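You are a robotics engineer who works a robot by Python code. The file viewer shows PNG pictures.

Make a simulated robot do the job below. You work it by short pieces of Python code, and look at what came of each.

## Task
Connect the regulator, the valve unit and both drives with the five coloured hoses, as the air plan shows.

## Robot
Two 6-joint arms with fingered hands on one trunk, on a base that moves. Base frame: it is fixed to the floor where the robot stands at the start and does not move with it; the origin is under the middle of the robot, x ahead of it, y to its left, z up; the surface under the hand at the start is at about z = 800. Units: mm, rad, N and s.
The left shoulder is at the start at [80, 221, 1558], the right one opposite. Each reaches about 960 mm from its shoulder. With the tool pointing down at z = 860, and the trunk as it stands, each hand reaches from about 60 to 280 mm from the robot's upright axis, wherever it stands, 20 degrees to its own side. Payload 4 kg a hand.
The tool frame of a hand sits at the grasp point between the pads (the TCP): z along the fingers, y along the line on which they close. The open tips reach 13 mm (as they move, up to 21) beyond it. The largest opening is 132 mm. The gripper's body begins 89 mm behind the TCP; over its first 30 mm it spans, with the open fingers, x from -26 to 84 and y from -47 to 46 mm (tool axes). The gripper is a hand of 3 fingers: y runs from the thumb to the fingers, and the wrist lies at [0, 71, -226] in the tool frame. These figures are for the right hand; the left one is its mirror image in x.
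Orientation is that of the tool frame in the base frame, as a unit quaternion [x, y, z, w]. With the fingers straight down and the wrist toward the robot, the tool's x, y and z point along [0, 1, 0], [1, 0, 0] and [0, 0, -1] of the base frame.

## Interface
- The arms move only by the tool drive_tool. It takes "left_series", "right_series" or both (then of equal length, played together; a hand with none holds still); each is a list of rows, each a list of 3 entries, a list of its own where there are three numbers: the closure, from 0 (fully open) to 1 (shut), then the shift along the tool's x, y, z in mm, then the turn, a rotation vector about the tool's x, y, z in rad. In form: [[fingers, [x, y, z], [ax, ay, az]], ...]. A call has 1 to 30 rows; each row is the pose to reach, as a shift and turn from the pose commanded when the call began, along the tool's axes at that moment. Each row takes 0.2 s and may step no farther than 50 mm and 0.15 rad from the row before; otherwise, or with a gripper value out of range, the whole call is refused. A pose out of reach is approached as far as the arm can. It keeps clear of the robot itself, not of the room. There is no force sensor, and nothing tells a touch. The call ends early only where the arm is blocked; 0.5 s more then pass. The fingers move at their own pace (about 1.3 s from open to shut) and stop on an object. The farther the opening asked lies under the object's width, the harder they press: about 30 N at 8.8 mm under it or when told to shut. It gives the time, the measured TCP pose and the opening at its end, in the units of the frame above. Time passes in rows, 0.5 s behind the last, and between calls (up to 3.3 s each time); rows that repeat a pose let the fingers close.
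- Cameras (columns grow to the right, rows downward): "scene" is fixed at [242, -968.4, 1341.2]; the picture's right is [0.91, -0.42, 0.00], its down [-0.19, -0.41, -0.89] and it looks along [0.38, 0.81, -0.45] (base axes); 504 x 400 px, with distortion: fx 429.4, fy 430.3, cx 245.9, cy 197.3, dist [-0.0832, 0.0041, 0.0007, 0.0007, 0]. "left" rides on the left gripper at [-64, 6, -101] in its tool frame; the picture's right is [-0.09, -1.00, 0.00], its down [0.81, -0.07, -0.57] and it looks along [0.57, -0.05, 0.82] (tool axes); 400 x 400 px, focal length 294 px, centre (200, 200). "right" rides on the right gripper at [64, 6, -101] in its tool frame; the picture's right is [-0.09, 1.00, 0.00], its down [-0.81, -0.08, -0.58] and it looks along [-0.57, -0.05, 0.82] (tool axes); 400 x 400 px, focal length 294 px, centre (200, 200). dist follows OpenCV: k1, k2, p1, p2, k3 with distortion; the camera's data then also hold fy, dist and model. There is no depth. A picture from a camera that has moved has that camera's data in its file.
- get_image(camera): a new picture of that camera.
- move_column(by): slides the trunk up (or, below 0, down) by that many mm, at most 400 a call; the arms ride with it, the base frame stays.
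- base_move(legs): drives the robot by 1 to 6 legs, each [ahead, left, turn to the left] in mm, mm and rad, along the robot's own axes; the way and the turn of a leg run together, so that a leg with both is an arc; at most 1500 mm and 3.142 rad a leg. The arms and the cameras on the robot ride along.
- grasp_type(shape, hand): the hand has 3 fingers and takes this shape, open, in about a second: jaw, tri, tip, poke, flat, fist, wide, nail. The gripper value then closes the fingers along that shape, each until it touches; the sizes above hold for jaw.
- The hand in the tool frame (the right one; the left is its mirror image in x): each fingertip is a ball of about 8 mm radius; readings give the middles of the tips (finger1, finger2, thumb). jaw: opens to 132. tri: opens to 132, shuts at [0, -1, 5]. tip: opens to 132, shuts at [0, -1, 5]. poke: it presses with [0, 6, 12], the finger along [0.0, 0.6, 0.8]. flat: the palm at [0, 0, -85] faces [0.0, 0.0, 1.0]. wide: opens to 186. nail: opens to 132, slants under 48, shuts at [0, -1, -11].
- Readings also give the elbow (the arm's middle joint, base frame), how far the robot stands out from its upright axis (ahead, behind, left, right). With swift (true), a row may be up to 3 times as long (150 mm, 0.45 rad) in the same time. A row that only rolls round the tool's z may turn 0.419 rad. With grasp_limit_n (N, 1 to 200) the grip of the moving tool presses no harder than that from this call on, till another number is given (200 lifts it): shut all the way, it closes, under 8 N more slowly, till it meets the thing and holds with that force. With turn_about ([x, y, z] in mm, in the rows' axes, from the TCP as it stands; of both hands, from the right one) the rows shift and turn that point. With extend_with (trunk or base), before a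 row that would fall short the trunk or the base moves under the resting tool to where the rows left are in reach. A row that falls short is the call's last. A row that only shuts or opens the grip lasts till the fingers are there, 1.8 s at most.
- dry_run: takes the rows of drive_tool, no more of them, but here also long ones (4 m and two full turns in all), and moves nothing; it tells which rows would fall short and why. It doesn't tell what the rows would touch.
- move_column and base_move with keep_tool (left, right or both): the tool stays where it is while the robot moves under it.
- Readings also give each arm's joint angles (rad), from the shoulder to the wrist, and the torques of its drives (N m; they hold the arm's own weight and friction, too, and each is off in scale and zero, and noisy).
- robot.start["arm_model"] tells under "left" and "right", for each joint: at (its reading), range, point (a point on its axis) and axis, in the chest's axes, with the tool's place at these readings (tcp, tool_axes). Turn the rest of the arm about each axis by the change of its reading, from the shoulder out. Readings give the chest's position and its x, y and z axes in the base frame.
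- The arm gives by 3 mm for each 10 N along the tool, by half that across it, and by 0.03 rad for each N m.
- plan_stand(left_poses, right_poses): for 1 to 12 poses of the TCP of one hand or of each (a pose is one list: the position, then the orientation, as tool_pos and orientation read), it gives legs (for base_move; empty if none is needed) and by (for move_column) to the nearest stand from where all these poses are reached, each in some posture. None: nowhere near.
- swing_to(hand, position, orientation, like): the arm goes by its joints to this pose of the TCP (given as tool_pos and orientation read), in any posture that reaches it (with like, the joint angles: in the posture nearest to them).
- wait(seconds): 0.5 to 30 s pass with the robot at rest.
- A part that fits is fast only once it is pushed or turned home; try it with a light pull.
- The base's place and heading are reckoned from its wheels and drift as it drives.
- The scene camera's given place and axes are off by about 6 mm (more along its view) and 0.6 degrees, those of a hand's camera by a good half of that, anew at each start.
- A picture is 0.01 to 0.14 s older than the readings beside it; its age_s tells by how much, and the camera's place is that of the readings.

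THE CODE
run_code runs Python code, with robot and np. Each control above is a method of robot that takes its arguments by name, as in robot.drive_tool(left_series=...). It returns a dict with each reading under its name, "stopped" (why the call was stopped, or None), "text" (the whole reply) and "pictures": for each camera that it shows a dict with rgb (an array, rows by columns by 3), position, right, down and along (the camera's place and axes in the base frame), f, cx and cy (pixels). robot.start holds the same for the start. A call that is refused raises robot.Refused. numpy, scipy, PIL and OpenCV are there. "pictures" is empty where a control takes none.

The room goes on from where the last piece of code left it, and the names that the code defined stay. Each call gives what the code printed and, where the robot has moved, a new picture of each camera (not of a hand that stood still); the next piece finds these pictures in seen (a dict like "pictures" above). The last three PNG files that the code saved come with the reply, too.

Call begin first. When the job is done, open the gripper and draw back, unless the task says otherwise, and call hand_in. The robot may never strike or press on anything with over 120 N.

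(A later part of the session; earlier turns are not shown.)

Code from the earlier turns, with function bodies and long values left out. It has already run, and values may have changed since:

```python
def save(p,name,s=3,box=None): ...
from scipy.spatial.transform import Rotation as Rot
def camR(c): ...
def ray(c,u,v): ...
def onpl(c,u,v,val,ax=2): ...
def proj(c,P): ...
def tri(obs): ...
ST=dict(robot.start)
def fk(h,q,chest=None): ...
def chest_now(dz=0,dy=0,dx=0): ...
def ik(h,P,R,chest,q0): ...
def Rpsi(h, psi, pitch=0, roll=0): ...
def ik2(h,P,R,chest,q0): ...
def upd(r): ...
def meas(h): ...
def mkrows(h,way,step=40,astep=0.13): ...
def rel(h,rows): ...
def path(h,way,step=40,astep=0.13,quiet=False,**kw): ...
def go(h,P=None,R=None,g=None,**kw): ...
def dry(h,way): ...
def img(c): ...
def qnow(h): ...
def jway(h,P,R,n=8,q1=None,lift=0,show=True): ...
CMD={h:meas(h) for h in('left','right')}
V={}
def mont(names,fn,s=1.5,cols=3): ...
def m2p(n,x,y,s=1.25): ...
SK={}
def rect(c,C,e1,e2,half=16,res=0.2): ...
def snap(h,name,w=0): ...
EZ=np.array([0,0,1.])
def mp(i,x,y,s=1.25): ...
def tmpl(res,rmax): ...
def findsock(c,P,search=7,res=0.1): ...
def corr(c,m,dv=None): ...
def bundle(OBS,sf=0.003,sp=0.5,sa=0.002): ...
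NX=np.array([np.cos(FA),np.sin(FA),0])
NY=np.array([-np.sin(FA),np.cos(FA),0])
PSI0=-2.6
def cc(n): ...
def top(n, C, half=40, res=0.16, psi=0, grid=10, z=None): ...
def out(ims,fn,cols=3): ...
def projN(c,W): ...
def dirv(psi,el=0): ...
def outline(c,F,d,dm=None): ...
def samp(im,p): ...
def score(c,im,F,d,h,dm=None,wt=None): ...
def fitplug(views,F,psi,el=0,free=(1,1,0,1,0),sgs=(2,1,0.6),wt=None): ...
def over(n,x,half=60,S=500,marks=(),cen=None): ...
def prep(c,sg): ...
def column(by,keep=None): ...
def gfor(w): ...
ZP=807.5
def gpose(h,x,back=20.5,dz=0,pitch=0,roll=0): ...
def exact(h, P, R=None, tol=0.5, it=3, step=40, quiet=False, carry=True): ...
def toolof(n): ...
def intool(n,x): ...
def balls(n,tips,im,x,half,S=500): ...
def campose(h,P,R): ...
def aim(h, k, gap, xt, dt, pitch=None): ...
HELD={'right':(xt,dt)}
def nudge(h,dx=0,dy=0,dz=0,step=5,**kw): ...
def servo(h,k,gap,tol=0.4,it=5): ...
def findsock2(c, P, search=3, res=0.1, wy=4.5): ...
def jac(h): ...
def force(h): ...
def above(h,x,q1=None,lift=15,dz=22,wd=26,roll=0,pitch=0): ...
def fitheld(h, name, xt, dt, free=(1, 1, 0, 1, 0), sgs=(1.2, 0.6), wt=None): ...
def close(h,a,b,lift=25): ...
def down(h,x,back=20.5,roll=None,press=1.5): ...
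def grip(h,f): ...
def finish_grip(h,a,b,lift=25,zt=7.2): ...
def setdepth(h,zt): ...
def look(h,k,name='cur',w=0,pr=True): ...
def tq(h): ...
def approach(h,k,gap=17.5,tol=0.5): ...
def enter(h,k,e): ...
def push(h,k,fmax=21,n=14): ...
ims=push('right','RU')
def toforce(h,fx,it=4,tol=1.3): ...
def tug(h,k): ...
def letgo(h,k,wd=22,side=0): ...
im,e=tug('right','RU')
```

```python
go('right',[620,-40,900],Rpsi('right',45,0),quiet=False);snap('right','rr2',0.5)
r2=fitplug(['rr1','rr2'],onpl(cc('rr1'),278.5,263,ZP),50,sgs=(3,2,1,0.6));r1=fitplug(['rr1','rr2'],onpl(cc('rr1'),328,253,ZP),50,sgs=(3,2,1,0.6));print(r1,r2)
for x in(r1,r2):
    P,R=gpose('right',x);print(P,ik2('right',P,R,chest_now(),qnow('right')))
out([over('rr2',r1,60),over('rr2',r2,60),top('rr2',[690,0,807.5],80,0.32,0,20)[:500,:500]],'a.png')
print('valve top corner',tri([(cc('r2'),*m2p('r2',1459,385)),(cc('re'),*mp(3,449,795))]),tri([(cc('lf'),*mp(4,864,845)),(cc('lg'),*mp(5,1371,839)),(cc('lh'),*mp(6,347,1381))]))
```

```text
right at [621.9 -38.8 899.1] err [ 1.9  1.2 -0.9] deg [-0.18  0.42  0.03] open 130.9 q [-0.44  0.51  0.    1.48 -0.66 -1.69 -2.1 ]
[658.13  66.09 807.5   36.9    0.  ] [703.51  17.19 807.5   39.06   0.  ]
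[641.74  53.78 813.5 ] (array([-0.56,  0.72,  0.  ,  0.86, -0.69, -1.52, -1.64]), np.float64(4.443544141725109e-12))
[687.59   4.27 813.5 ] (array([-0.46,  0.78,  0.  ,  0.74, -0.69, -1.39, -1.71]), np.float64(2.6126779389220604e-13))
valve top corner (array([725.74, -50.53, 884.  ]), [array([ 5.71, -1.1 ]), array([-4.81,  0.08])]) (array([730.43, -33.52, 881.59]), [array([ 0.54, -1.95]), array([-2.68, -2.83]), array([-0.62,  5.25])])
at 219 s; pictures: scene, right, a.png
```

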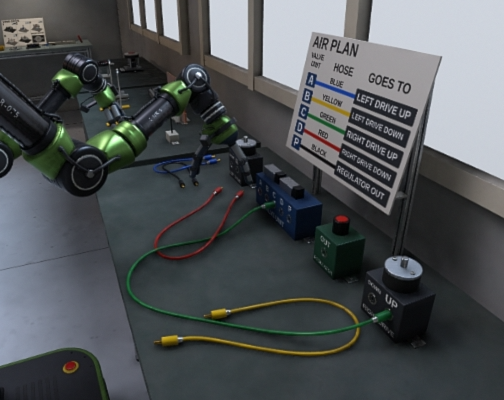

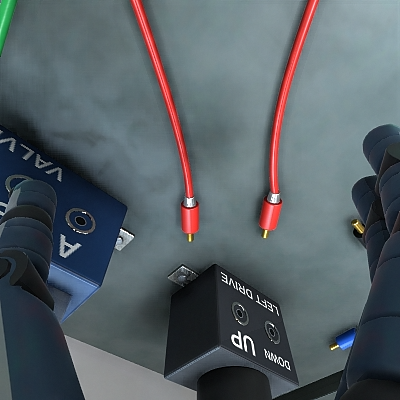

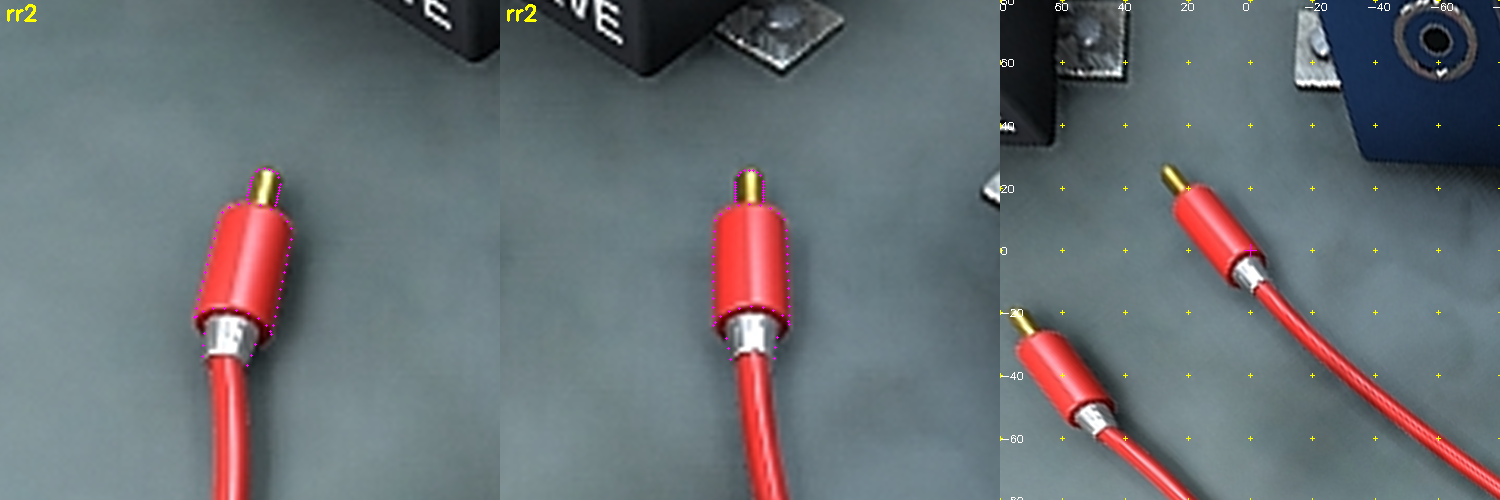

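```python
go('right',g=gfor(22),quiet=True)
Rr=Rpsi('right',48,0,3);P=np.array([651,-33.5,814.])
go('right',P+[0,0,30],Rr,step=20);exact('right',P+[0,0,7],Rr,step=10,tol=1,it=1)
snap('right','cur');im0=V['cur']['rgb']
go('right',CMD['right'][0]+[0,0,-8.5],step=4)
grip('right',5);snap('right','cur');im1=V['cur']['rgb']
go('right',CMD['right'][0]+[0,0,5],quiet=True)
go('right',CMD['right'][0]+[-55,-15,0],Rpsi('right',40,0,3),step=10);snap('right','cur')
out([im0,im1,V['cur']['rgb']],'a.png')
```

```text
right at [652.8 -34.  842.3] err [ 1.8 -0.5 -1.7] deg [-0.06  0.15 -0.09] open 21.9 q [-0.41  0.56  0.    1.23 -0.58 -1.5  -2.05]
right at [651.5 -34.6 821.9] err [ 0.5 -1.1  0.9] deg [-0.06  0.15 -0.2 ] cmdoff [-1.62 -0.31  0.71] open 21.9
right at [651.8 -33.7 815.1] err [2.42 0.11 1.89] deg [-0.07 -0.11 -0.2 ] open 22.3 q [-0.41  0.55  0.    1.17 -0.59 -1.44 -2.  ]
grip 5 0.0 [[12.3, 4.6, 7.1], [-11.8, 6.1, 5.9], [0.2, -10.4, 5.3]] [653.7 -34.7 816.5]
right at [597.9 -47.2 817.3] err [ 3.52  1.61 -0.91] deg [-0.07 -0.02 -0.12] open 0.0 q [-0.43  0.41  0.    1.4  -0.62 -1.6  -1.93]
at 230 s; pictures: scene, right, a.png
```

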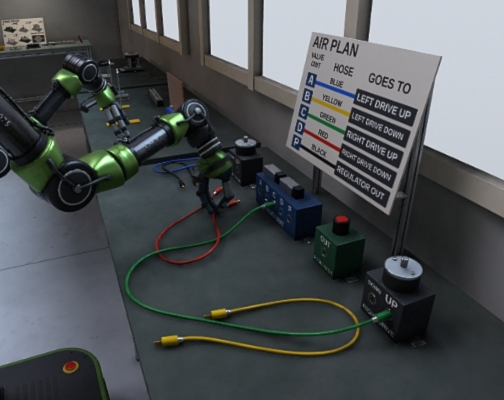

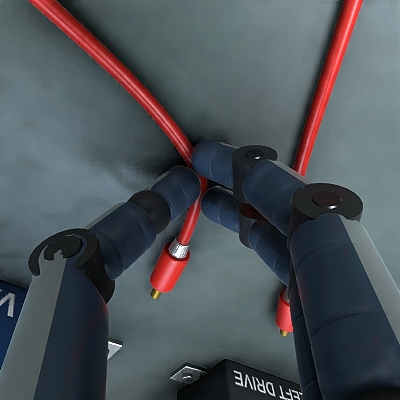

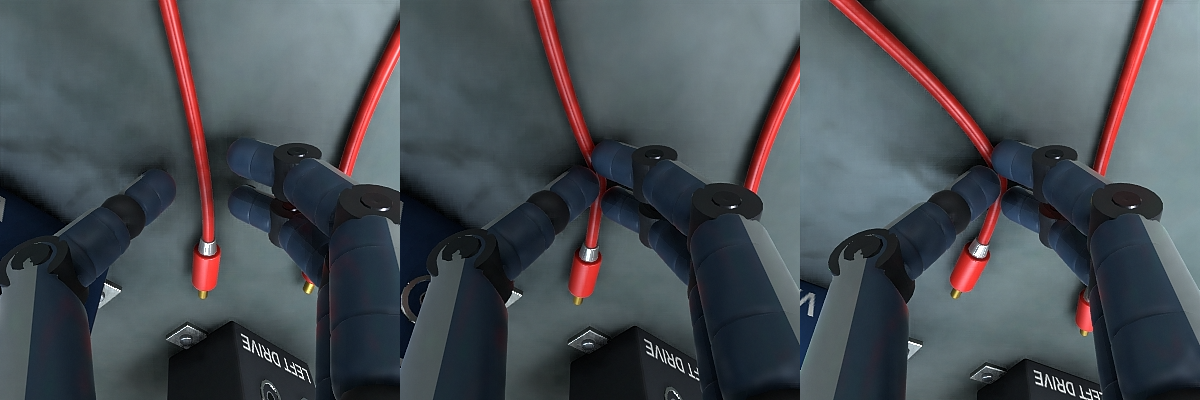

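```python
go('right',CMD['right'][0]+[0,0,-3],quiet=True);go('right',g=gfor(26),quiet=True);go('right',CMD['right'][0]+[0,0,30],step=15,quiet=True)
snap('right','cur',0.5)
r2=fitplug(['cur'],np.r_[onpl(cc('right') if False else cc('cur'),160,240,ZP)],15,sgs=(3,2,1,0.6));print(r2)
out([over('cur',r2,100,600)],'a.png',1)
```

```text
[638.81 -15.93 807.5   29.19   0.  ]
at 235 s; pictures: scene, right, a.png
```

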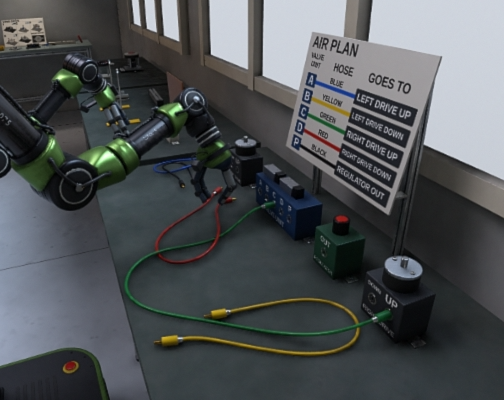

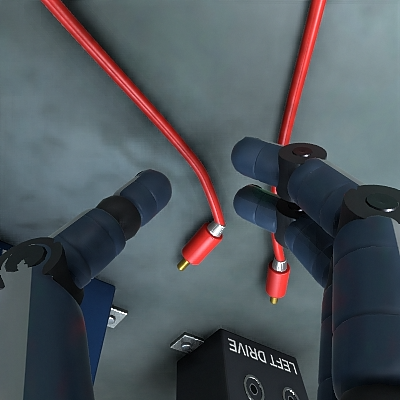

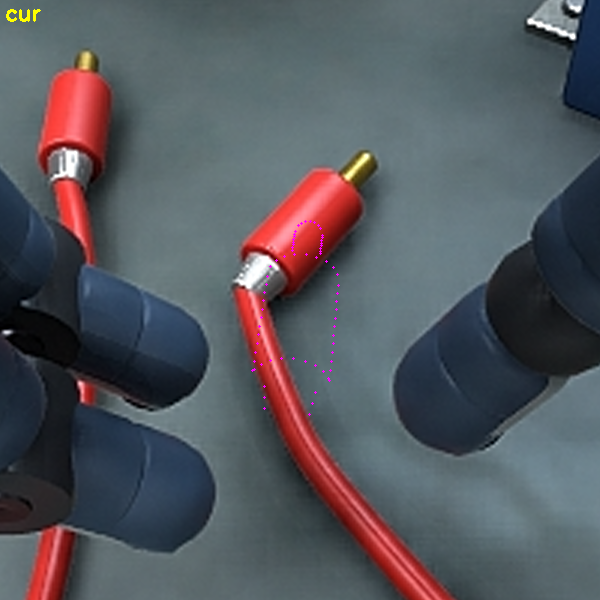

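```python
def init2(n,tip,fer,sgs=(1.5,1,0.6)):
    T=onpl(cc(n),*tip,ZP);Fe=onpl(cc(n),*fer,ZP);psi=np.degrees(np.arctan2(*(T-Fe)[[1,0]]));d=dirv(psi)
    x=fitplug([n],(T+Fe)/2+d*8,psi,sgs=sgs);print('plug',x,'len %.0f'%np.linalg.norm(T-Fe));return x
r2=init2('cur',(181,268),(216,230));im0=over('cur',r2,70,500)
r2=above('right',r2,roll=3,lift=3,wd=24);im1=over('ab',r2,70,500)
out([im0,im1],'a.png',2)
```

```text
plug [662.18  -8.31 807.5   -0.12   0.  ] len 41
right at [643.4  -6.4 833.3] err [ 1.72  1.87 -2.2 ] deg [-0.02  0.35 -0.1 ] open 24.2 q [-0.45  0.74  0.    0.89 -0.61 -1.89 -1.24]
plug [661.56  -8.49 807.5    0.     0.  ]
at 238 s; pictures: scene, right, a.png
```

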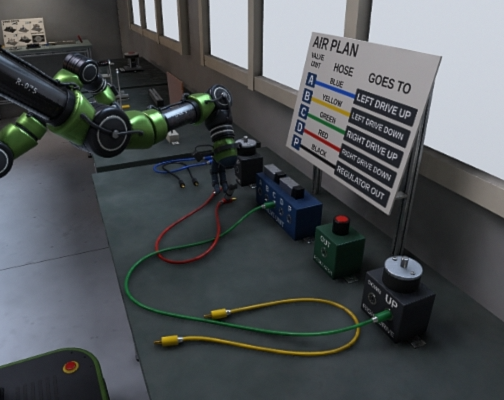

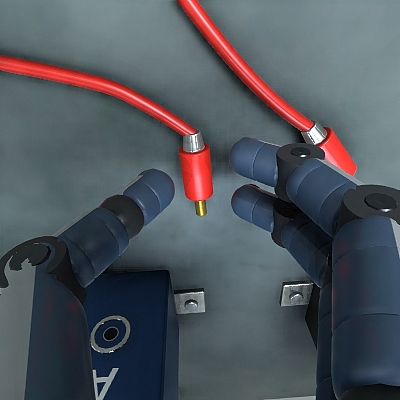

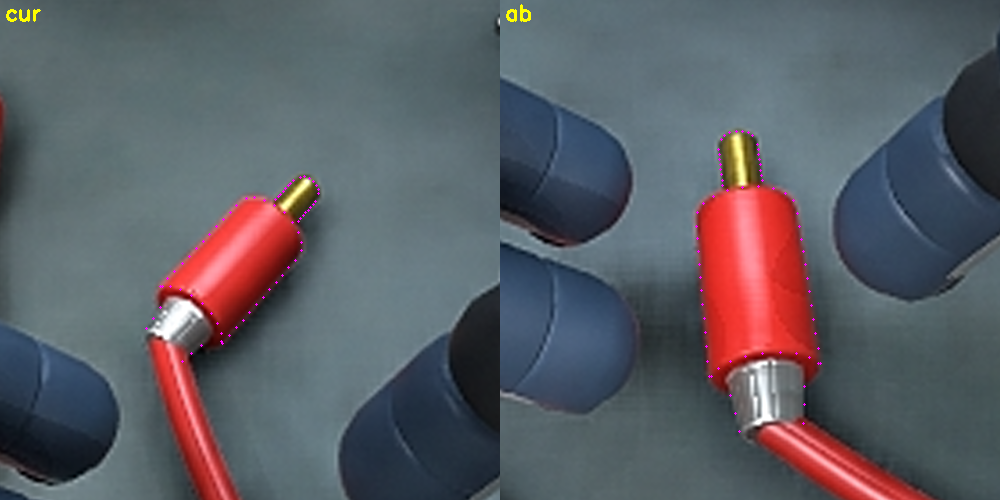

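```python
a,b,xx=down('right',r2,back=21.5);im1=over('dn',xx,70,500)
grip('right',6);snap('right','held');a,b,xx=fitheld('right','held',a,b+[0,-0.05,0]);im2=over('held',xx,70,500)
ok=6<ST['right_opening']<14
if ok: xx=finish_grip('right',a,b,zt=6.5)
out([im1,im2,balls('held',ST['right_fingertips'],over('held',xx,70,500),xx,70,500)],'a.png',3)
```

```text
right at [639.5  -8.7 819.5] err [-0.56 -0.21  0.  ] deg [-0.14  0.35 -0.11] cmdoff [-1.62 -0.86  0.55] open 24.2
in tool [-22.95  -1.36  11.51  -0.    -0.37]
corr [ 1.38 -0.5   0.  ] -6.856624189227887
right at [640.7  -8.7 815.2] err [1.16 1.05 2.01] deg [-0.36  0.23  0.  ] open 24.6 q [-0.45  0.74  0.    0.83 -0.6  -1.84 -1.2 ]
in tool [-19.99  -0.92   6.5    0.08   0.  ]
grip 6 8.9 [[12.7, 10.2, 5.1], [-11.7, 10.7, 5.6], [0.4, -14.3, 4.1]] [642.7  -7.6 815.3]
in tool [-19.06  -2.89   6.5   -6.11   0.  ]
grip 12 9.2 [[11.8, 10.1, 4.8], [-11.7, 10.7, 5.6], [-0.1, -14.5, 4.0]] [642.7  -7.5 815. ]
grip 20 9.3 [[11.8, 10.1, 4.8], [-11.7, 10.7, 5.6], [-0.2, -13.1, 2.0]] [642.7  -7.4 814.8]
right at [641.2  -8.5 835.3] err [ 1.66  1.25 -2.89] deg [ 0.09  0.01 -0.23] open 9.3 q [-0.45  0.72  0.    0.93 -0.61 -1.9  -1.25]
in tool [-19.15  -2.55   6.5   -5.82   0.  ]
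at 245 s; pictures: scene, right, a.png
```

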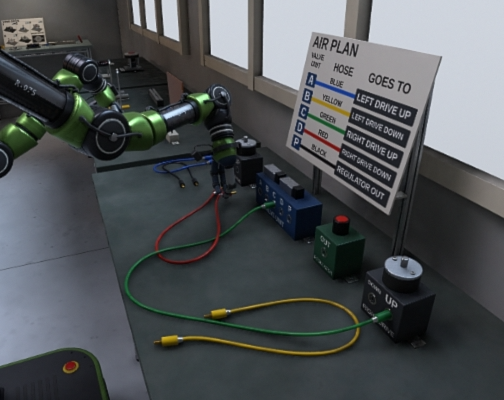

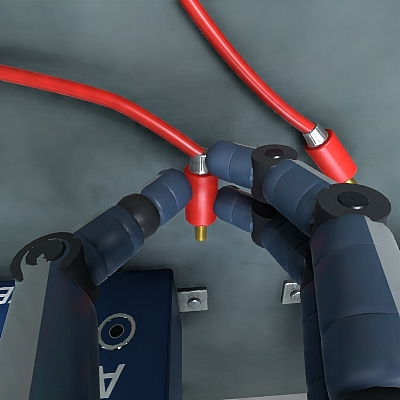

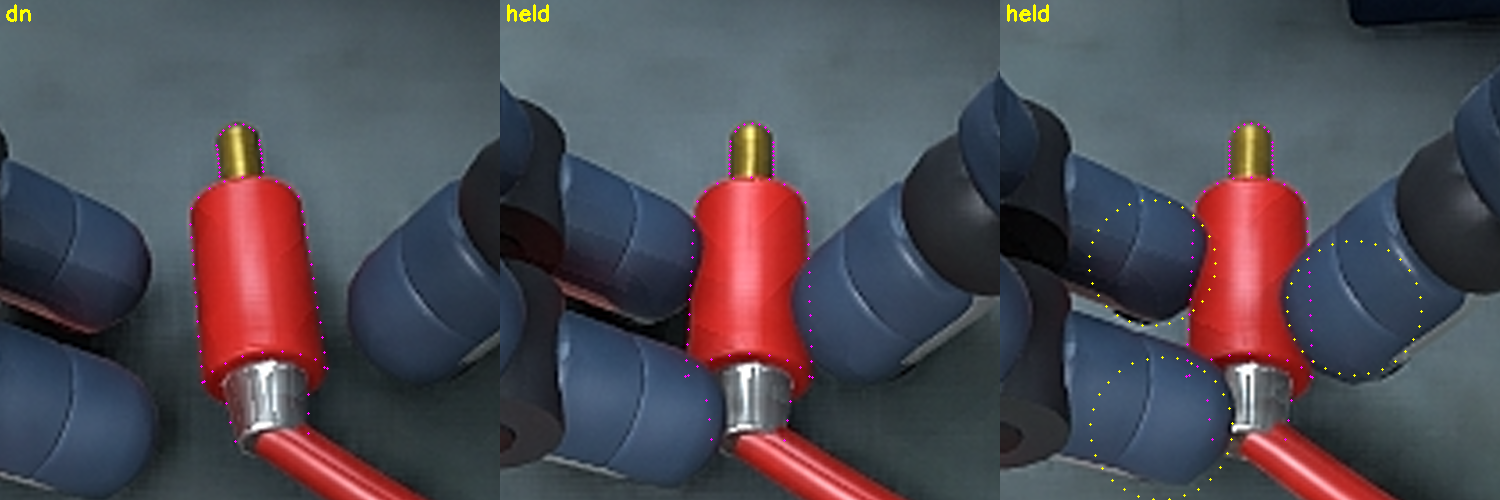

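```python
def regrip(h,a,back=21.8,lower=25):
    s=-1 if h=='right' else 1
    if lower: go(h,CMD[h][0]-[0,0,lower],step=8,quiet=True)
    go(h,g=gfor(23),quiet=True);go(h,quiet=True)
    for i in range(3):
        snap(h,'dn');a,b,xx=fitheld(h,'dn',np.array([a[0],-0.8,6.5]),np.array([s,-0.03,0.]))
        e=a[0]*s-back
        if abs(e)<0.8:break
        R=CMD[h][1];dP=R@[e*s,(a[1]+0.8)*0.7,0];dP[2]=0
        P=CMD[h][0];path(h,[(P+[0,0,4],None),(P+dP+[0,0,4],None),(P+dP+[0,0,4],None),(P+dP,None)],step=4,quiet=True);a=a.copy();a[0]=s*back
    return a,b,xx
a,b,xx=regrip('right',HELD['right'][0]);im1=over('dn',xx,70,500)
grip('right',6);snap('right','held');a,b,xx=fitheld('right','held',a,b+[0,-0.05,0]);im2=over('held',xx,70,500)
ok=6<ST['right_opening']<14
if ok: xx=finish_grip('right',a,b,zt=6.5)
out([im1,im2,balls('held',ST['right_fingertips'],over('held',xx,70,500),xx,70,500)],'a.png',3)
```

```text
in tool [-18.62  -2.24   6.5   -6.41   0.  ]
in tool [-20.17   0.45   6.5   -6.32   0.  ]
in tool [-23.8   -1.17   6.5   -6.14   0.  ]
grip 6 9.6 [[11.5, 12.3, 5.2], [-12.6, 12.7, 5.4], [-0.3, -12.9, 4.0]] [640.5  -8.9 815. ]
in tool [-21.46  -2.49   6.5   -7.65   0.  ]
grip 12 8.4 [[11.5, 12.3, 5.2], [-12.6, 12.7, 5.4], [-0.6, -11.6, 3.7]] [640.5  -9.1 815. ]
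grip 20 8.7 [[11.5, 12.3, 5.2], [-12.6, 12.7, 5.4], [-0.2, -12.3, 3.0]] [640.5  -8.9 814.7]
right at [639.1  -8.6 835.6] err [ 2.37  1.54 -2.59] deg [ 0.09  0.01 -0.23] open 8.5 q [-0.45  0.72  0.    0.94 -0.61 -1.91 -1.25]
in tool [-21.35  -1.4    6.5   -6.48   0.  ]
at 257 s; pictures: scene, a.png
```

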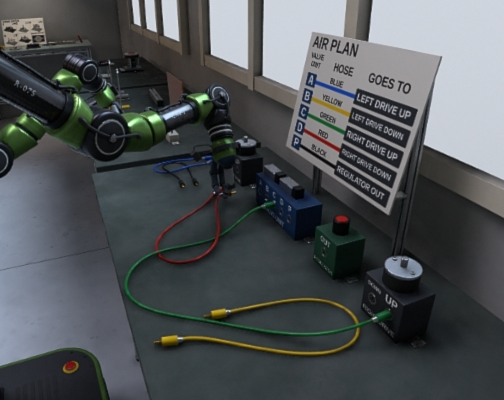

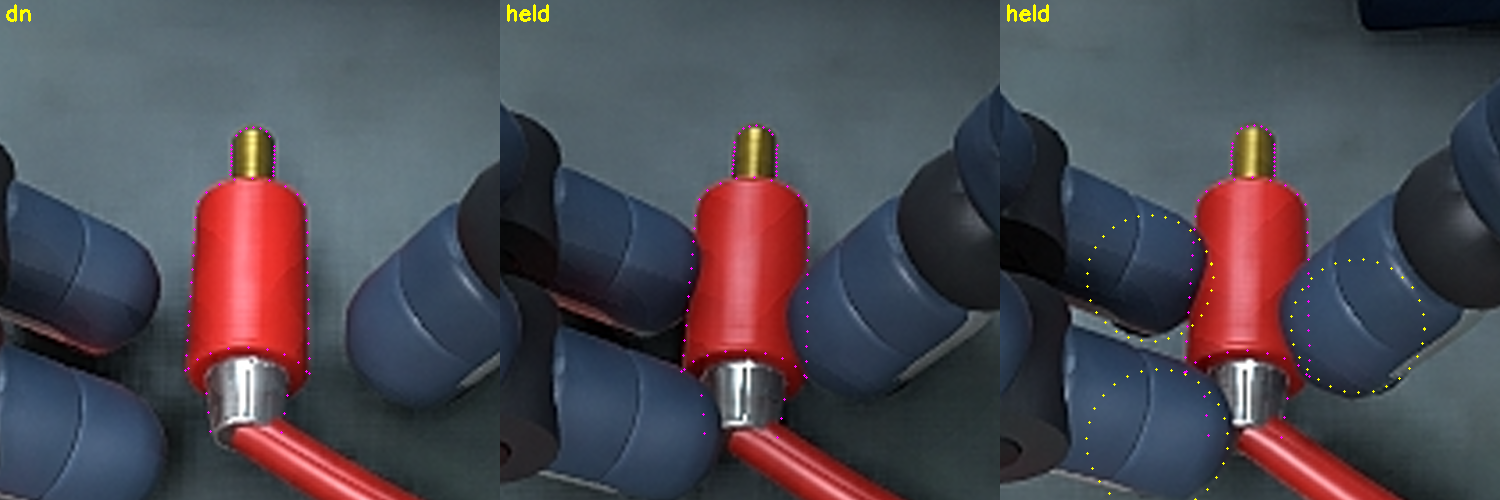

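```python
def aim(h,k,gap,xt,dt,roll=0):
    R=Rpsi(h,PSI0);d=R@dt
    ax=np.cross(d,NX);R=Rot.from_rotvec(ax/(np.linalg.norm(ax)+1e-12)*np.arcsin(np.linalg.norm(ax))).as_matrix()@R
    R=Rot.from_rotvec(NX*np.radians(roll)).as_matrix()@R
    return SK[k]-NX*gap-R@xt,R
P,R=aim('right','RD',0,*HELD['right'],roll=-10);print(ik2('right',P+[5,0,0],R,chest_now(),np.array([0.4,0.8,0,0.8,-0.6,-1.2,-1.8])))
path('right',[([630,-30,895],Rpsi('right',0)),([610,-200,905],None),([610,-400,900],R)],step=25)
P,R=aim('right','RD',32,*HELD['right'],roll=-10)
path('right',[(P+[-15,10,25],R),(P,R)],step=20)
x,S,e=look('right','RD');a,b,xx=fitheld('right','cur',*HELD['right']);HELD['right']=(a,b)
out([over('cur',xx,70,600,marks=[S])],'a.png',1)
```

```text
(array([ 0.32,  0.8 ,  0.  ,  0.78, -0.83, -1.29, -1.85]), np.float64(2.0825632653071828e-13))
STOP right None err [ 25.8 379.  -25.3] [ 0.2  -0.01 -0.07]
t: 258.2
left_tool_pos: [466.1, 372.9, 928.3]
left_orientation: [0.968, -0.127, 0.215, 0.029]
left_opening: 131.3
left_shape: jaw
left_fingertips: [[-11.9, 75.3, 5.5], [11.3, 75.1, 5.2], [-0.1, -75.4, 3.6]]
left_joint angles: [0.374, -0.101, 0.0, 2.33, -0.333, -1.485, -2.145]
left_joint torques: [0.12, 6.54, -1.2, 6.57, -0.37, 0.75, -0.11]
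left_elbow: [80.0, 221.3, 955.3]
right_tool_pos: [635.8, -21.0, 874.7]
right_orientation: [0.0, 1.0, 0.011, 0.0]
right_opening: 8.5
right_shape: jaw
right_fingertips: [[11.5, 12.3, 5.2], [-11.8, 12.4, 6.1], [0.0, -10.9, 3.4]]
right_joint angles: [-0.447, 0.6
right at [ 645.5 -530.6  853.3] err [-1.6  -0.53  1.09] deg [-0.24 -0.24 -0.17] open 8.5 q [ 0.35  0.62  0.    1.1  -0.81 -1.37 -1.97]
gap 34.4  tip dy -1.85 dz 1.67 | yaw -0.1 el 0.2 | sock 0.77 [ 0.   0.8 -0.4] cmd-meas [ 2.4  0.9 -1.2] F [-0.2 -1.2 -1.3]
in tool [-21.42  -1.18   6.5   -6.26   0.  ]
at 265 s; pictures: scene, right, a.png
```

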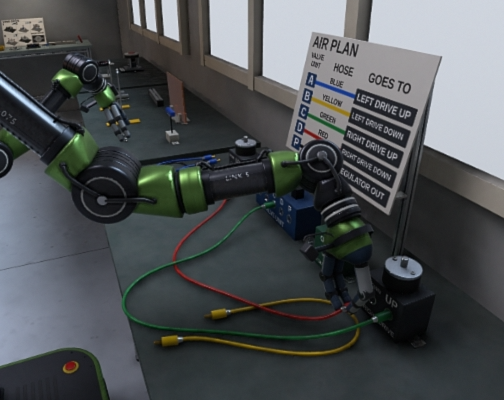

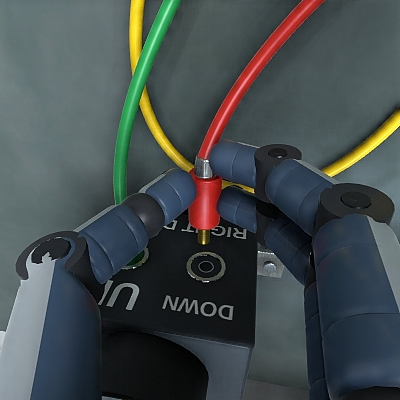

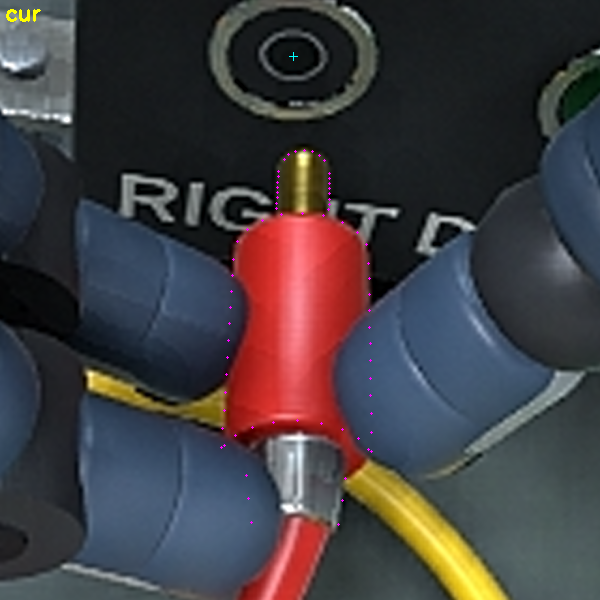

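```python
_path=path
def path(h,way,**kw):
    if not _path(h,way,**kw): raise RuntimeError('move fell short')
    return True
x,S,e=approach('right','RD');im0=over('cur',x,50,500,marks=[S])
ims,e=enter('right','RD',e);out([im0]+ims,'a.png',2)
```

```text
gap 34.3  tip dy -1.47 dz 1.62 | yaw 0.1 el 0.1 | sock 0.78 [ 0.   0.7 -0.4] cmd-meas [ 2.4  0.9 -1.2] F [0. 0. 0.]
gap 21.3  tip dy -0.59 dz 2.67 | yaw 0.0 el 0.1 | sock 0.78 [0.  0.3 0. ] cmd-meas [ 2.3  1.5 -3.9] F [ 0.5 -0.3 -0.3]
gap 17.6  tip dy -0.95 dz 0.11 | yaw 0.1 el 0.1 | sock 0.79 [0.  1.  0.3] cmd-meas [ 1.6  1.6 -3.3] F [ 0.6 -0.3 -0.3]
gap 17.5  tip dy -0.05 dz 0.44 | yaw 0.0 el 0.1 | sock 0.80 [ 0.   1.1 -0.3] cmd-meas [ 1.5  1.3 -3.1] F [0.1 0.1 0.3]
gap 15.3  tip dy 0.44 dz 0.84 | yaw 0.1 el 0.2 | sock 0.78 [ 0.   1.  -0.7] cmd-meas [ 2.3  0.9 -3. ] F [ 0.6 -0.5 -0.6]
gap 12.8  tip dy 0.15 dz 0.85 | yaw 0.1 el 0.2 | sock 0.68 [-0.  -0.3 -0.7] cmd-meas [ 2.4  2.5 -3. ] F [ 1.7 -0.7 -0.8]
gap 10.7  tip dy -0.02 dz -0.25 | yaw 0.0 el 0.1 | sock 0.66 [0.  0.9 0.7] cmd-meas [ 2.8  1.4 -3.4] F [ 4.1  0.3 -0.5]
at 269 s; pictures: scene, right, a.png
```

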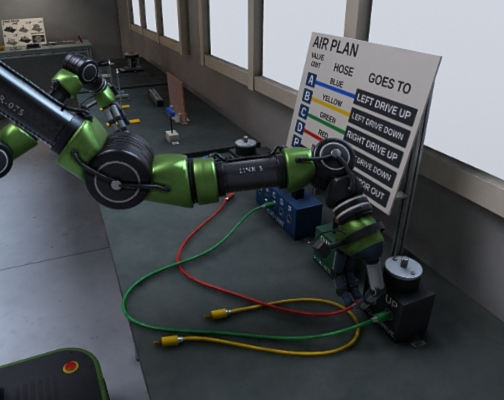

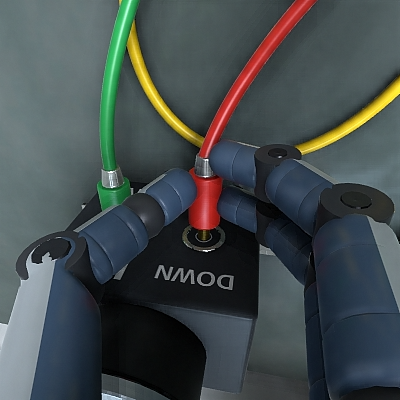

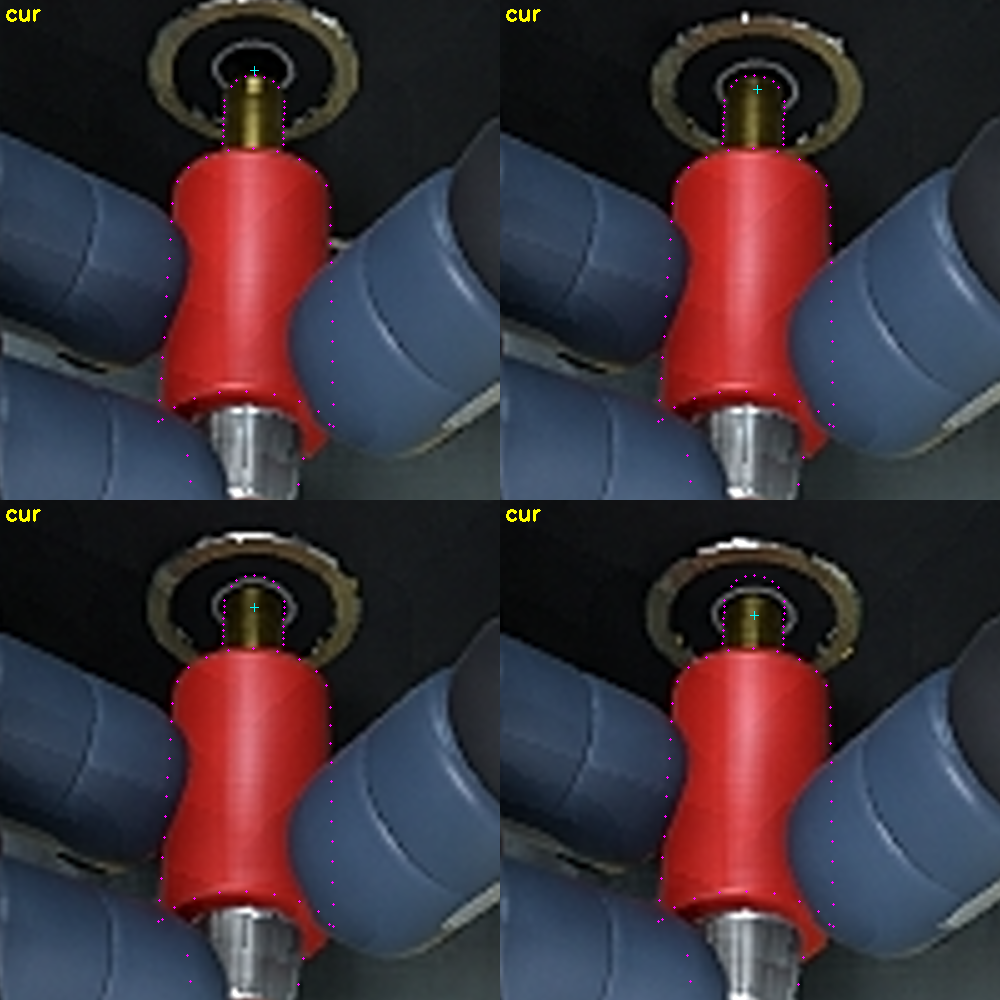

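```python
ims=push('right','RD');out(ims[-6:],'a.png',3)
```

```text
gap 9.8  tip dy -0.23 dz 0.29 | yaw -0.0 el -0.1 | sock 0.68 [0.  0.7 0.1] cmd-meas [ 3.8  1.7 -2.8] F [5.8 0.2 0.7]
gap 7.1  tip dy 0.75 dz 1.06 | yaw 0.1 el -0.1 | sock 0.50 [0. 0. 0.] cmd-meas [ 3.2  1.5 -3. ] F [5.1 1.  1.7]
gap 6.7  tip dy 0.48 dz 0.98 | yaw 0.1 el -0.1 | sock 0.52 [0. 0. 0.] cmd-meas [ 4.8  1.6 -2.8] F [ 7.  -0.3  0.6]
gap 5.6  tip dy 0.23 dz 0.28 | yaw 0.1 el -0.3 | sock 0.55 [0. 0. 0.] cmd-meas [ 5.6  1.8 -1.7] F [9.8 0.3 1.7]
gap 4.7  tip dy -0.07 dz 0.47 | yaw -0.0 el -0.5 | sock 0.46 [0. 0. 0.] cmd-meas [ 6.7  2.  -1.8] F [11.8 -0.3  1.3]
gap 0.8  tip dy -0.37 dz 0.46 | yaw -0.0 el -0.3 | sock 0.19 [0. 0. 0.] cmd-meas [ 4.9  2.4 -1.4] F [10.8  0.4  0.4]
gap 0.2  tip dy 0.35 dz 1.06 | yaw -0.1 el -0.4 | sock -0.00 [0. 0. 0.] cmd-meas [ 6.2  1.5 -1.6] F [11.2  0.   2.2]
gap 0.1  tip dy 0.43 dz 0.96 | yaw -0.1 el -0.5 | sock -0.00 [0. 0. 0.] cmd-meas [ 8.   1.3 -1.4] F [12.9 -0.6  1.4]
gap 0.2  tip dy -1.91 dz 0.64 | yaw -0.2 el -0.7 | sock 0.06 [0. 0. 0.] cmd-meas [10.2  3.6 -1. ] F [19.4 -1.5  1.1]
at 274 s; pictures: scene, right, a.png
```

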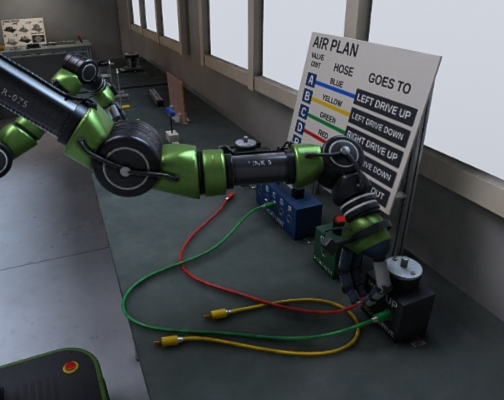

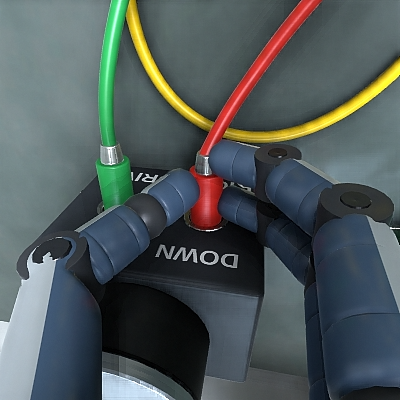

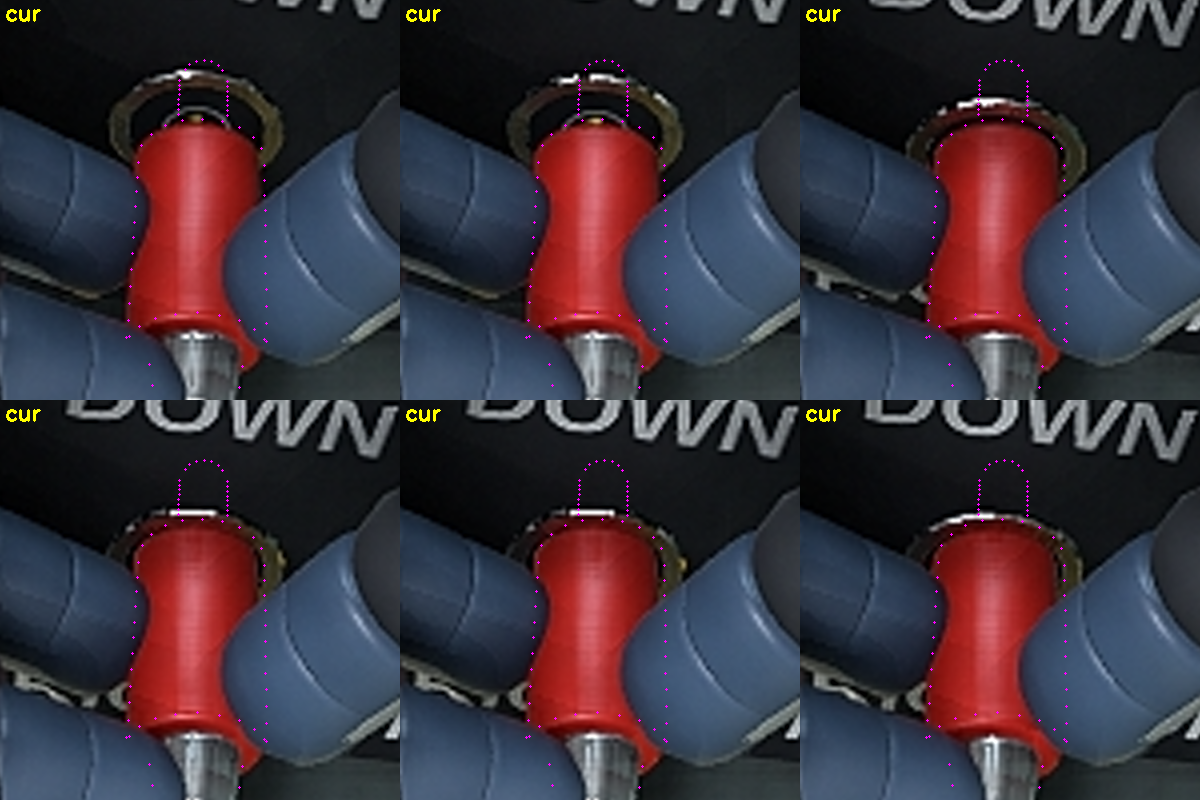

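```python
def letgo(h,k,wd=22):
    go(h,g=gfor(wd),quiet=True);go(h,quiet=True)
    P=CMD[h][0];U=-CMD[h][1][:,2];path(h,[(P-NX*4+U*12,None),(P-NX*22+U*28,None)],step=8,quiet=True)
    snap(h,'cur',0.5)
    x=fitplug(['cur'],SK[k],PSI0,free=(1,1,0,1,0),sgs=(1,0.6));print('seated gap',(SK[k]-x[:3])@NX,x);return over('cur',x,50,500,marks=[SK[k]])
def safe(h,way,n=4):
    # check a way with my model first
    q=qnow(h);bad=0
    for P,R,g in mkrows(h,way,50,0.2):
        q,e=ik2(h,P,R,chest_now(),q)
        if e>0.5 or abs(q[5])>1.99: print('limit at',P,q,e);bad+=1
    return bad==0
im,e=tug('right','RD')
if e[0]<2: out([im,letgo('right','RD')],'a.png',2)
go('right',[620,-500,900],step=30,quiet=True)
w=jway('right',[570,-40,900],Rpsi('right',40,5),lift=10,show=True)
if safe('right',w): path('right',w);snap('right','cur',0.5)
```

```text
neutral [ 0.2   0.55 -2.27]
pull [-4.38 -1.17 -1.3 ]
gap 1.7  tip dy 0.38 dz 2.44 | yaw 0.3 el 0.4 | sock 0.14 [0. 0. 0.] cmd-meas [-0.1  2.2 -4.2] F [-4.4 -1.2 -1.3]
seat [ 6.18 -1.33 -2.01]
neutral [ 2.16  0.1  -2.12]
seated gap 1.3309768918363336 [ 699.08 -532.42  845.64   -1.52    0.  ]
q target [-0.48  0.36  0.    1.71 -0.67 -1.75 -1.99] e 0.0
[[ 636.41  646.08  649.05  645.42  635.39  619.23  597.3   570.  ]
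 [-439.83 -378.97 -318.17 -258.16 -199.67 -143.39  -89.96  -40.  ]
 [ 903.05  905.73  907.56  908.2   907.54  905.71  903.03  900.  ]]
right at [567.6 -45.9 900.2] err [-2.4 -5.9  0.2] deg [-0.35 -0.01 -0.09] open 23.7 q [-0.47  0.34  0.    1.74 -0.68 -1.76 -2.01]
at 288 s; pictures: scene, right, a.png
```

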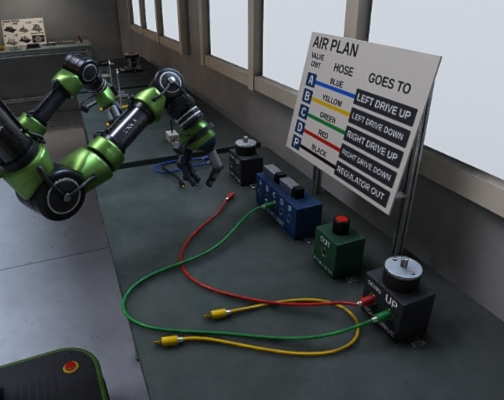

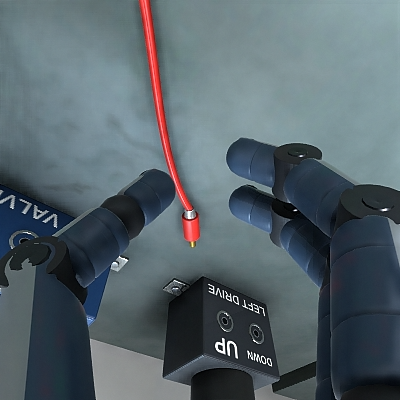

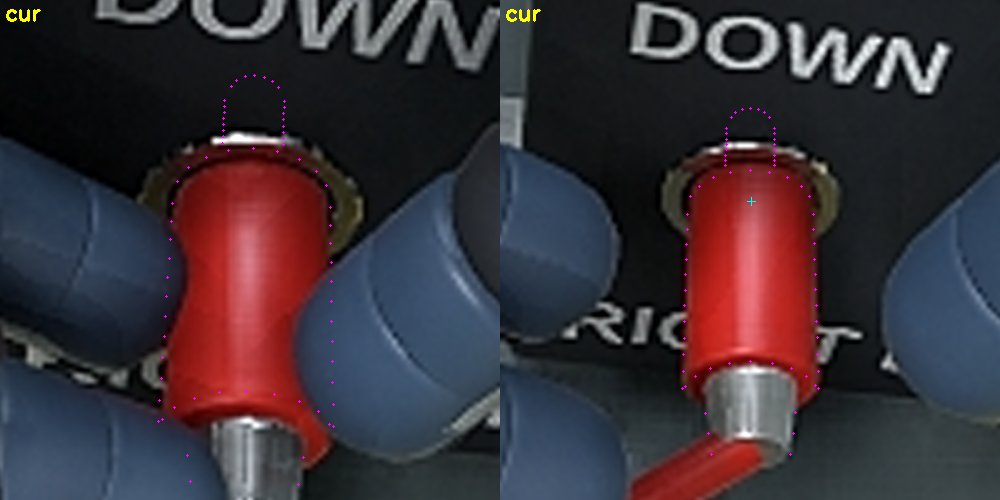

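```python
def pick(h,x,back=21.8,q1=None,lift=10):
    s=-1 if h=='right' else 1
    x=above(h,x,roll=-3*s,lift=lift,wd=24,q1=q1);ims=[over('ab',x,70,500)]
    a,b,xx=down(h,x,back=back)
    if abs(a[0]*s-back)>1.1: a,b,xx=regrip(h,a,back,lower=0)
    ims.append(over('dn',xx,70,500))
    grip(h,6);snap(h,'held');a,b,xx=fitheld(h,'held',a,b+[0,-0.05,0])
    if 6<ST[h+'_opening']<14: xx=finish_grip(h,a,b,zt=6.5)
    ims.append(balls('held',ST[h+'_fingertips'],over('held',xx,70,500),xx,70,500));out(ims,'a.png');return xx
r1=init2('cur',(193,247),(189,214))
P,R=gpose('right',r1);print(P,ik2('right',P,R,chest_now(),qnow('right')))
out([over('cur',r1,50,500)],'a.png',1)
```

```text
plug [676.5   17.18 807.5   36.77   0.  ] len 44
[660.07   4.91 813.5 ] (array([-0.48,  0.69,  0.  ,  0.91, -0.69, -1.49, -1.71]), np.float64(1.1108203032804297e-11))
at 288 s; pictures: a.png
```

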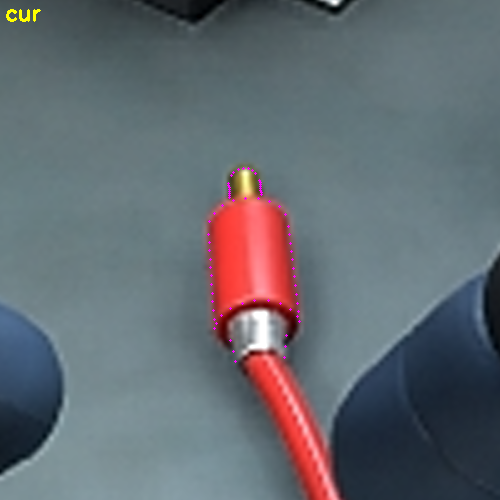

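```python
xx=pick('right',r1)
```

```text
right at [658.1   2.9 835.9] err [-1.97 -2.01  0.4 ] deg [-0.37  0.09 -0.04] open 24.5 q [-0.46  0.66  0.    1.04 -0.64 -1.57 -1.79]
plug [676.08  17.45 807.5   36.73   0.  ]
right at [659.4   5.2 820.6] err [0.79 0.79 1.1 ] deg [-0.23  0.01 -0.  ] cmdoff [ 1.91  2.84 -0.5 ] open 24.5
in tool [-21.87   0.2   13.73   0.15  -0.14]
corr [-0.67  0.96  0.  ] -8.434103644218567
right at [659.9   5.6 814.5] err [-0.08 -2.42  3.93] deg [-0.59 -0.35 -0.  ] open 24.5 q [-0.47  0.67  0.    0.95 -0.65 -1.51 -1.74]
in tool [-19.99   0.23   6.5    0.09   0.  ]
in tool [-19.85   0.15   6.5    0.02   0.  ]
in tool [-20.1   -0.95   6.5   -0.03   0.  ]
in tool [-21.74  -1.04   6.5    0.03   0.  ]
grip 6 9.1 [[11.8, 12.4, 5.4], [-11.7, 13.1, 6.0], [-0.4, -13.1, 3.4]] [656.7   4.6 814.7]
in tool [-22.82  -0.88   6.5   -4.15   0.  ]
grip 12 9.8 [[12.4, 11.1, 4.7], [-12.2, 13.1, 5.8], [-0.9, -11.8, 3.0]] [655.9   4.6 814.5]
grip 20 9.9 [[12.4, 11.1, 4.7], [-12.2, 13.1, 5.8], [-0.9, -11.8, 3.0]] [655.8   4.7 814.3]
right at [655.2   4.3 835. ] err [-1.52 -1.99 -0.57] deg [-0.23  0.02 -0.11] open 9.2 q [-0.47  0.66  0.    1.05 -0.64 -1.57 -1.79]
in tool [-23.62  -0.17   6.5   -3.9    0.  ]
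at 303 s; pictures: scene, right, a.png
```

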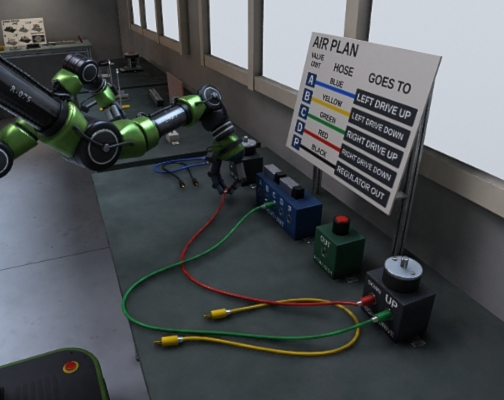

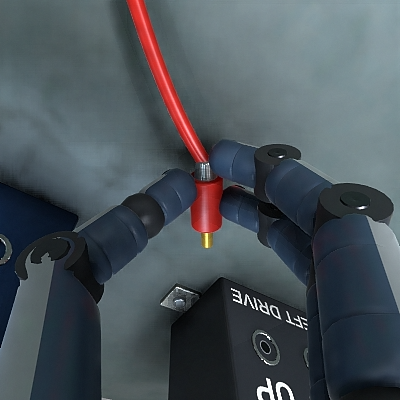

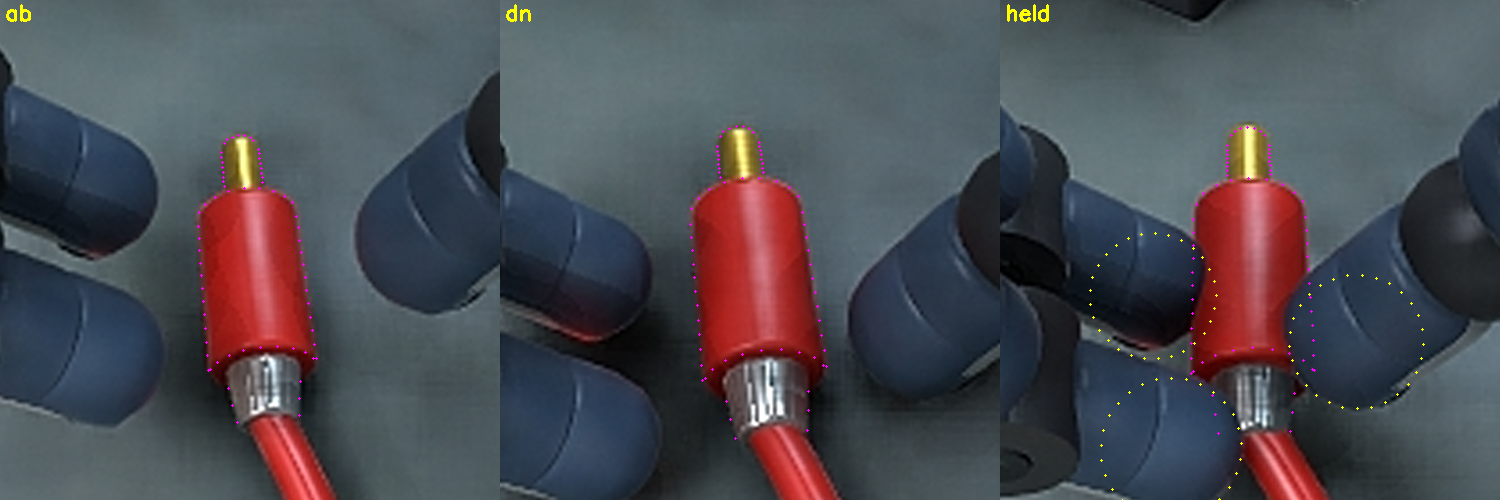

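```python
P,R=aim('right','D',32,*HELD['right'],roll=12);print(ik2('right',P+[37,0,0],R,chest_now(),qnow('right')))
w=[([640,-10,880],Rpsi('right',30,0,3)),([625,-120,890],Rpsi('right',20,0,8)),([630,-195,885],Rpsi('right',10,0,12)),(P+[-12,-5,15],R),(P,R)]
if safe('right',w):
    path('right',w,step=25)
    x,S,e=look('right','D');a,b,xx=fitheld('right','cur',*HELD['right']);HELD['right']=(a,b)
    fitheld('right','cur',*HELD['right'],free=(1,1,1,1,0),sgs=(0.6,))
    out([over('cur',xx,70,600,marks=[S])],'a.png',1)
```

```text
(array([-0.09,  0.71,  0.  ,  1.  , -0.49, -1.72, -1.57]), np.float64(5.108571487837589e-12))
right at [ 658.2 -187.6  853.8] err [-2.14 -2.74  1.64] deg [-0.51  0.33 -0.  ] open 9.1 q [-0.1   0.57  0.    1.26 -0.52 -1.83 -1.63]
gap 34.5  tip dy -3.18 dz 2.43 | yaw 0.1 el -0.3 | sock 0.78 [-0.  -0.2 -0.3] cmd-meas [ 2.6  3.3 -2.4] F [-0.5  1.2 -2.8]
in tool [-24.33  -0.16   6.5   -3.7    0.  ]
in tool [-26.6   -0.38   8.92  -3.88   0.  ]
at 306 s; pictures: scene, right, a.png
```

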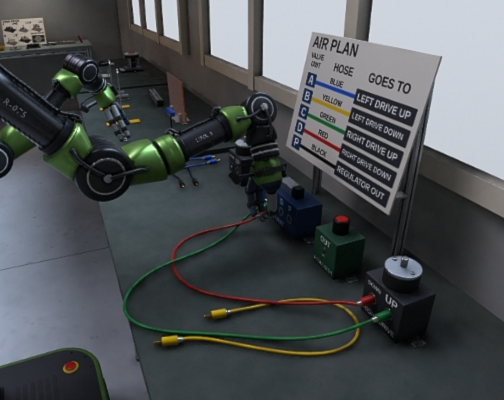

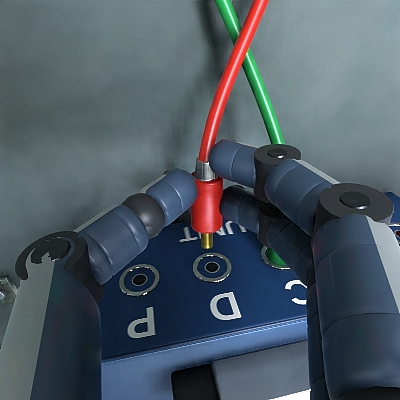

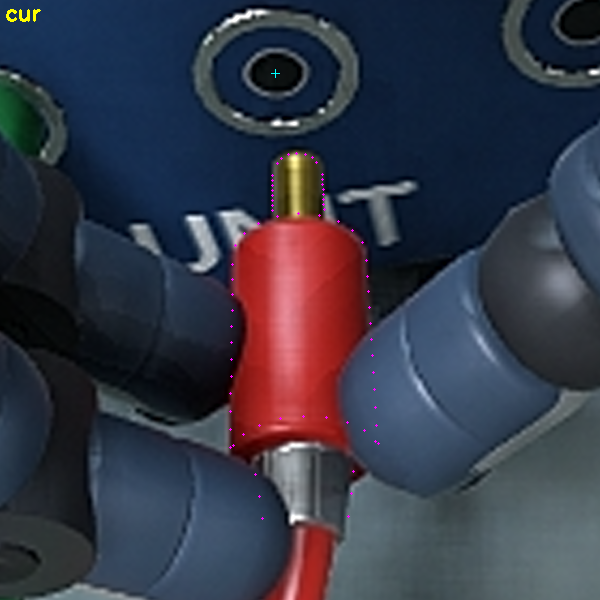

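```python
x,S,e=approach('right','D');im0=over('cur',x,50,500,marks=[S])
ims,e=enter('right','D',e);out([im0]+ims,'a.png',2)
```

```text
gap 33.8  tip dy -3.07 dz 2.45 | yaw 0.3 el -0.3 | sock 0.77 [-0.  -0.2 -0.3] cmd-meas [ 2.6  3.3 -2.4] F [0. 0. 0.]
gap 20.1  tip dy -0.05 dz 0.27 | yaw 0.4 el -0.2 | sock 0.78 [-0.  -0.1 -1.2] cmd-meas [ 1.3  2.8 -1.2] F [ 0.3 -0.3  0.6]
gap 17.8  tip dy 0.01 dz -0.88 | yaw 0.4 el -0.2 | sock 0.76 [-0.  -0.2  0.3] cmd-meas [ 1.1  2.8 -1.7] F [ 0.4 -0.   1.1]
gap 17.8  tip dy -0.19 dz -0.70 | yaw 0.4 el -0.2 | sock 0.75 [-0.  -0.1  0.3] cmd-meas [ 1.3  2.9 -1.4] F [-0.1 -0.2  1. ]
gap 17.3  tip dy -0.05 dz -0.24 | yaw 0.3 el -0.2 | sock 0.78 [-0.  -0.4  0. ] cmd-meas [ 1.1  3.2 -1.1] F [-0.4 -0.5  1.1]
gap 14.7  tip dy 0.34 dz 0.50 | yaw 0.4 el -0.2 | sock 0.70 [-0.  -0.1 -0.8] cmd-meas [ 1.3  2.5 -1. ] F [0.8 0.5 0. ]
gap 13.1  tip dy 0.31 dz 0.74 | yaw 0.3 el -0.3 | sock 0.66 [-0.  -0.3 -1.3] cmd-meas [ 2.1  2.7 -0.8] F [0.7 0.4 0.3]
gap 12.5  tip dy 0.01 dz 0.09 | yaw 0.4 el -0.4 | sock 0.70 [ 0.   0.  -0.8] cmd-meas [ 4.1  2.6 -0.7] F [6.2 0.1 0.4]
at 310 s; pictures: scene, right, a.png
```

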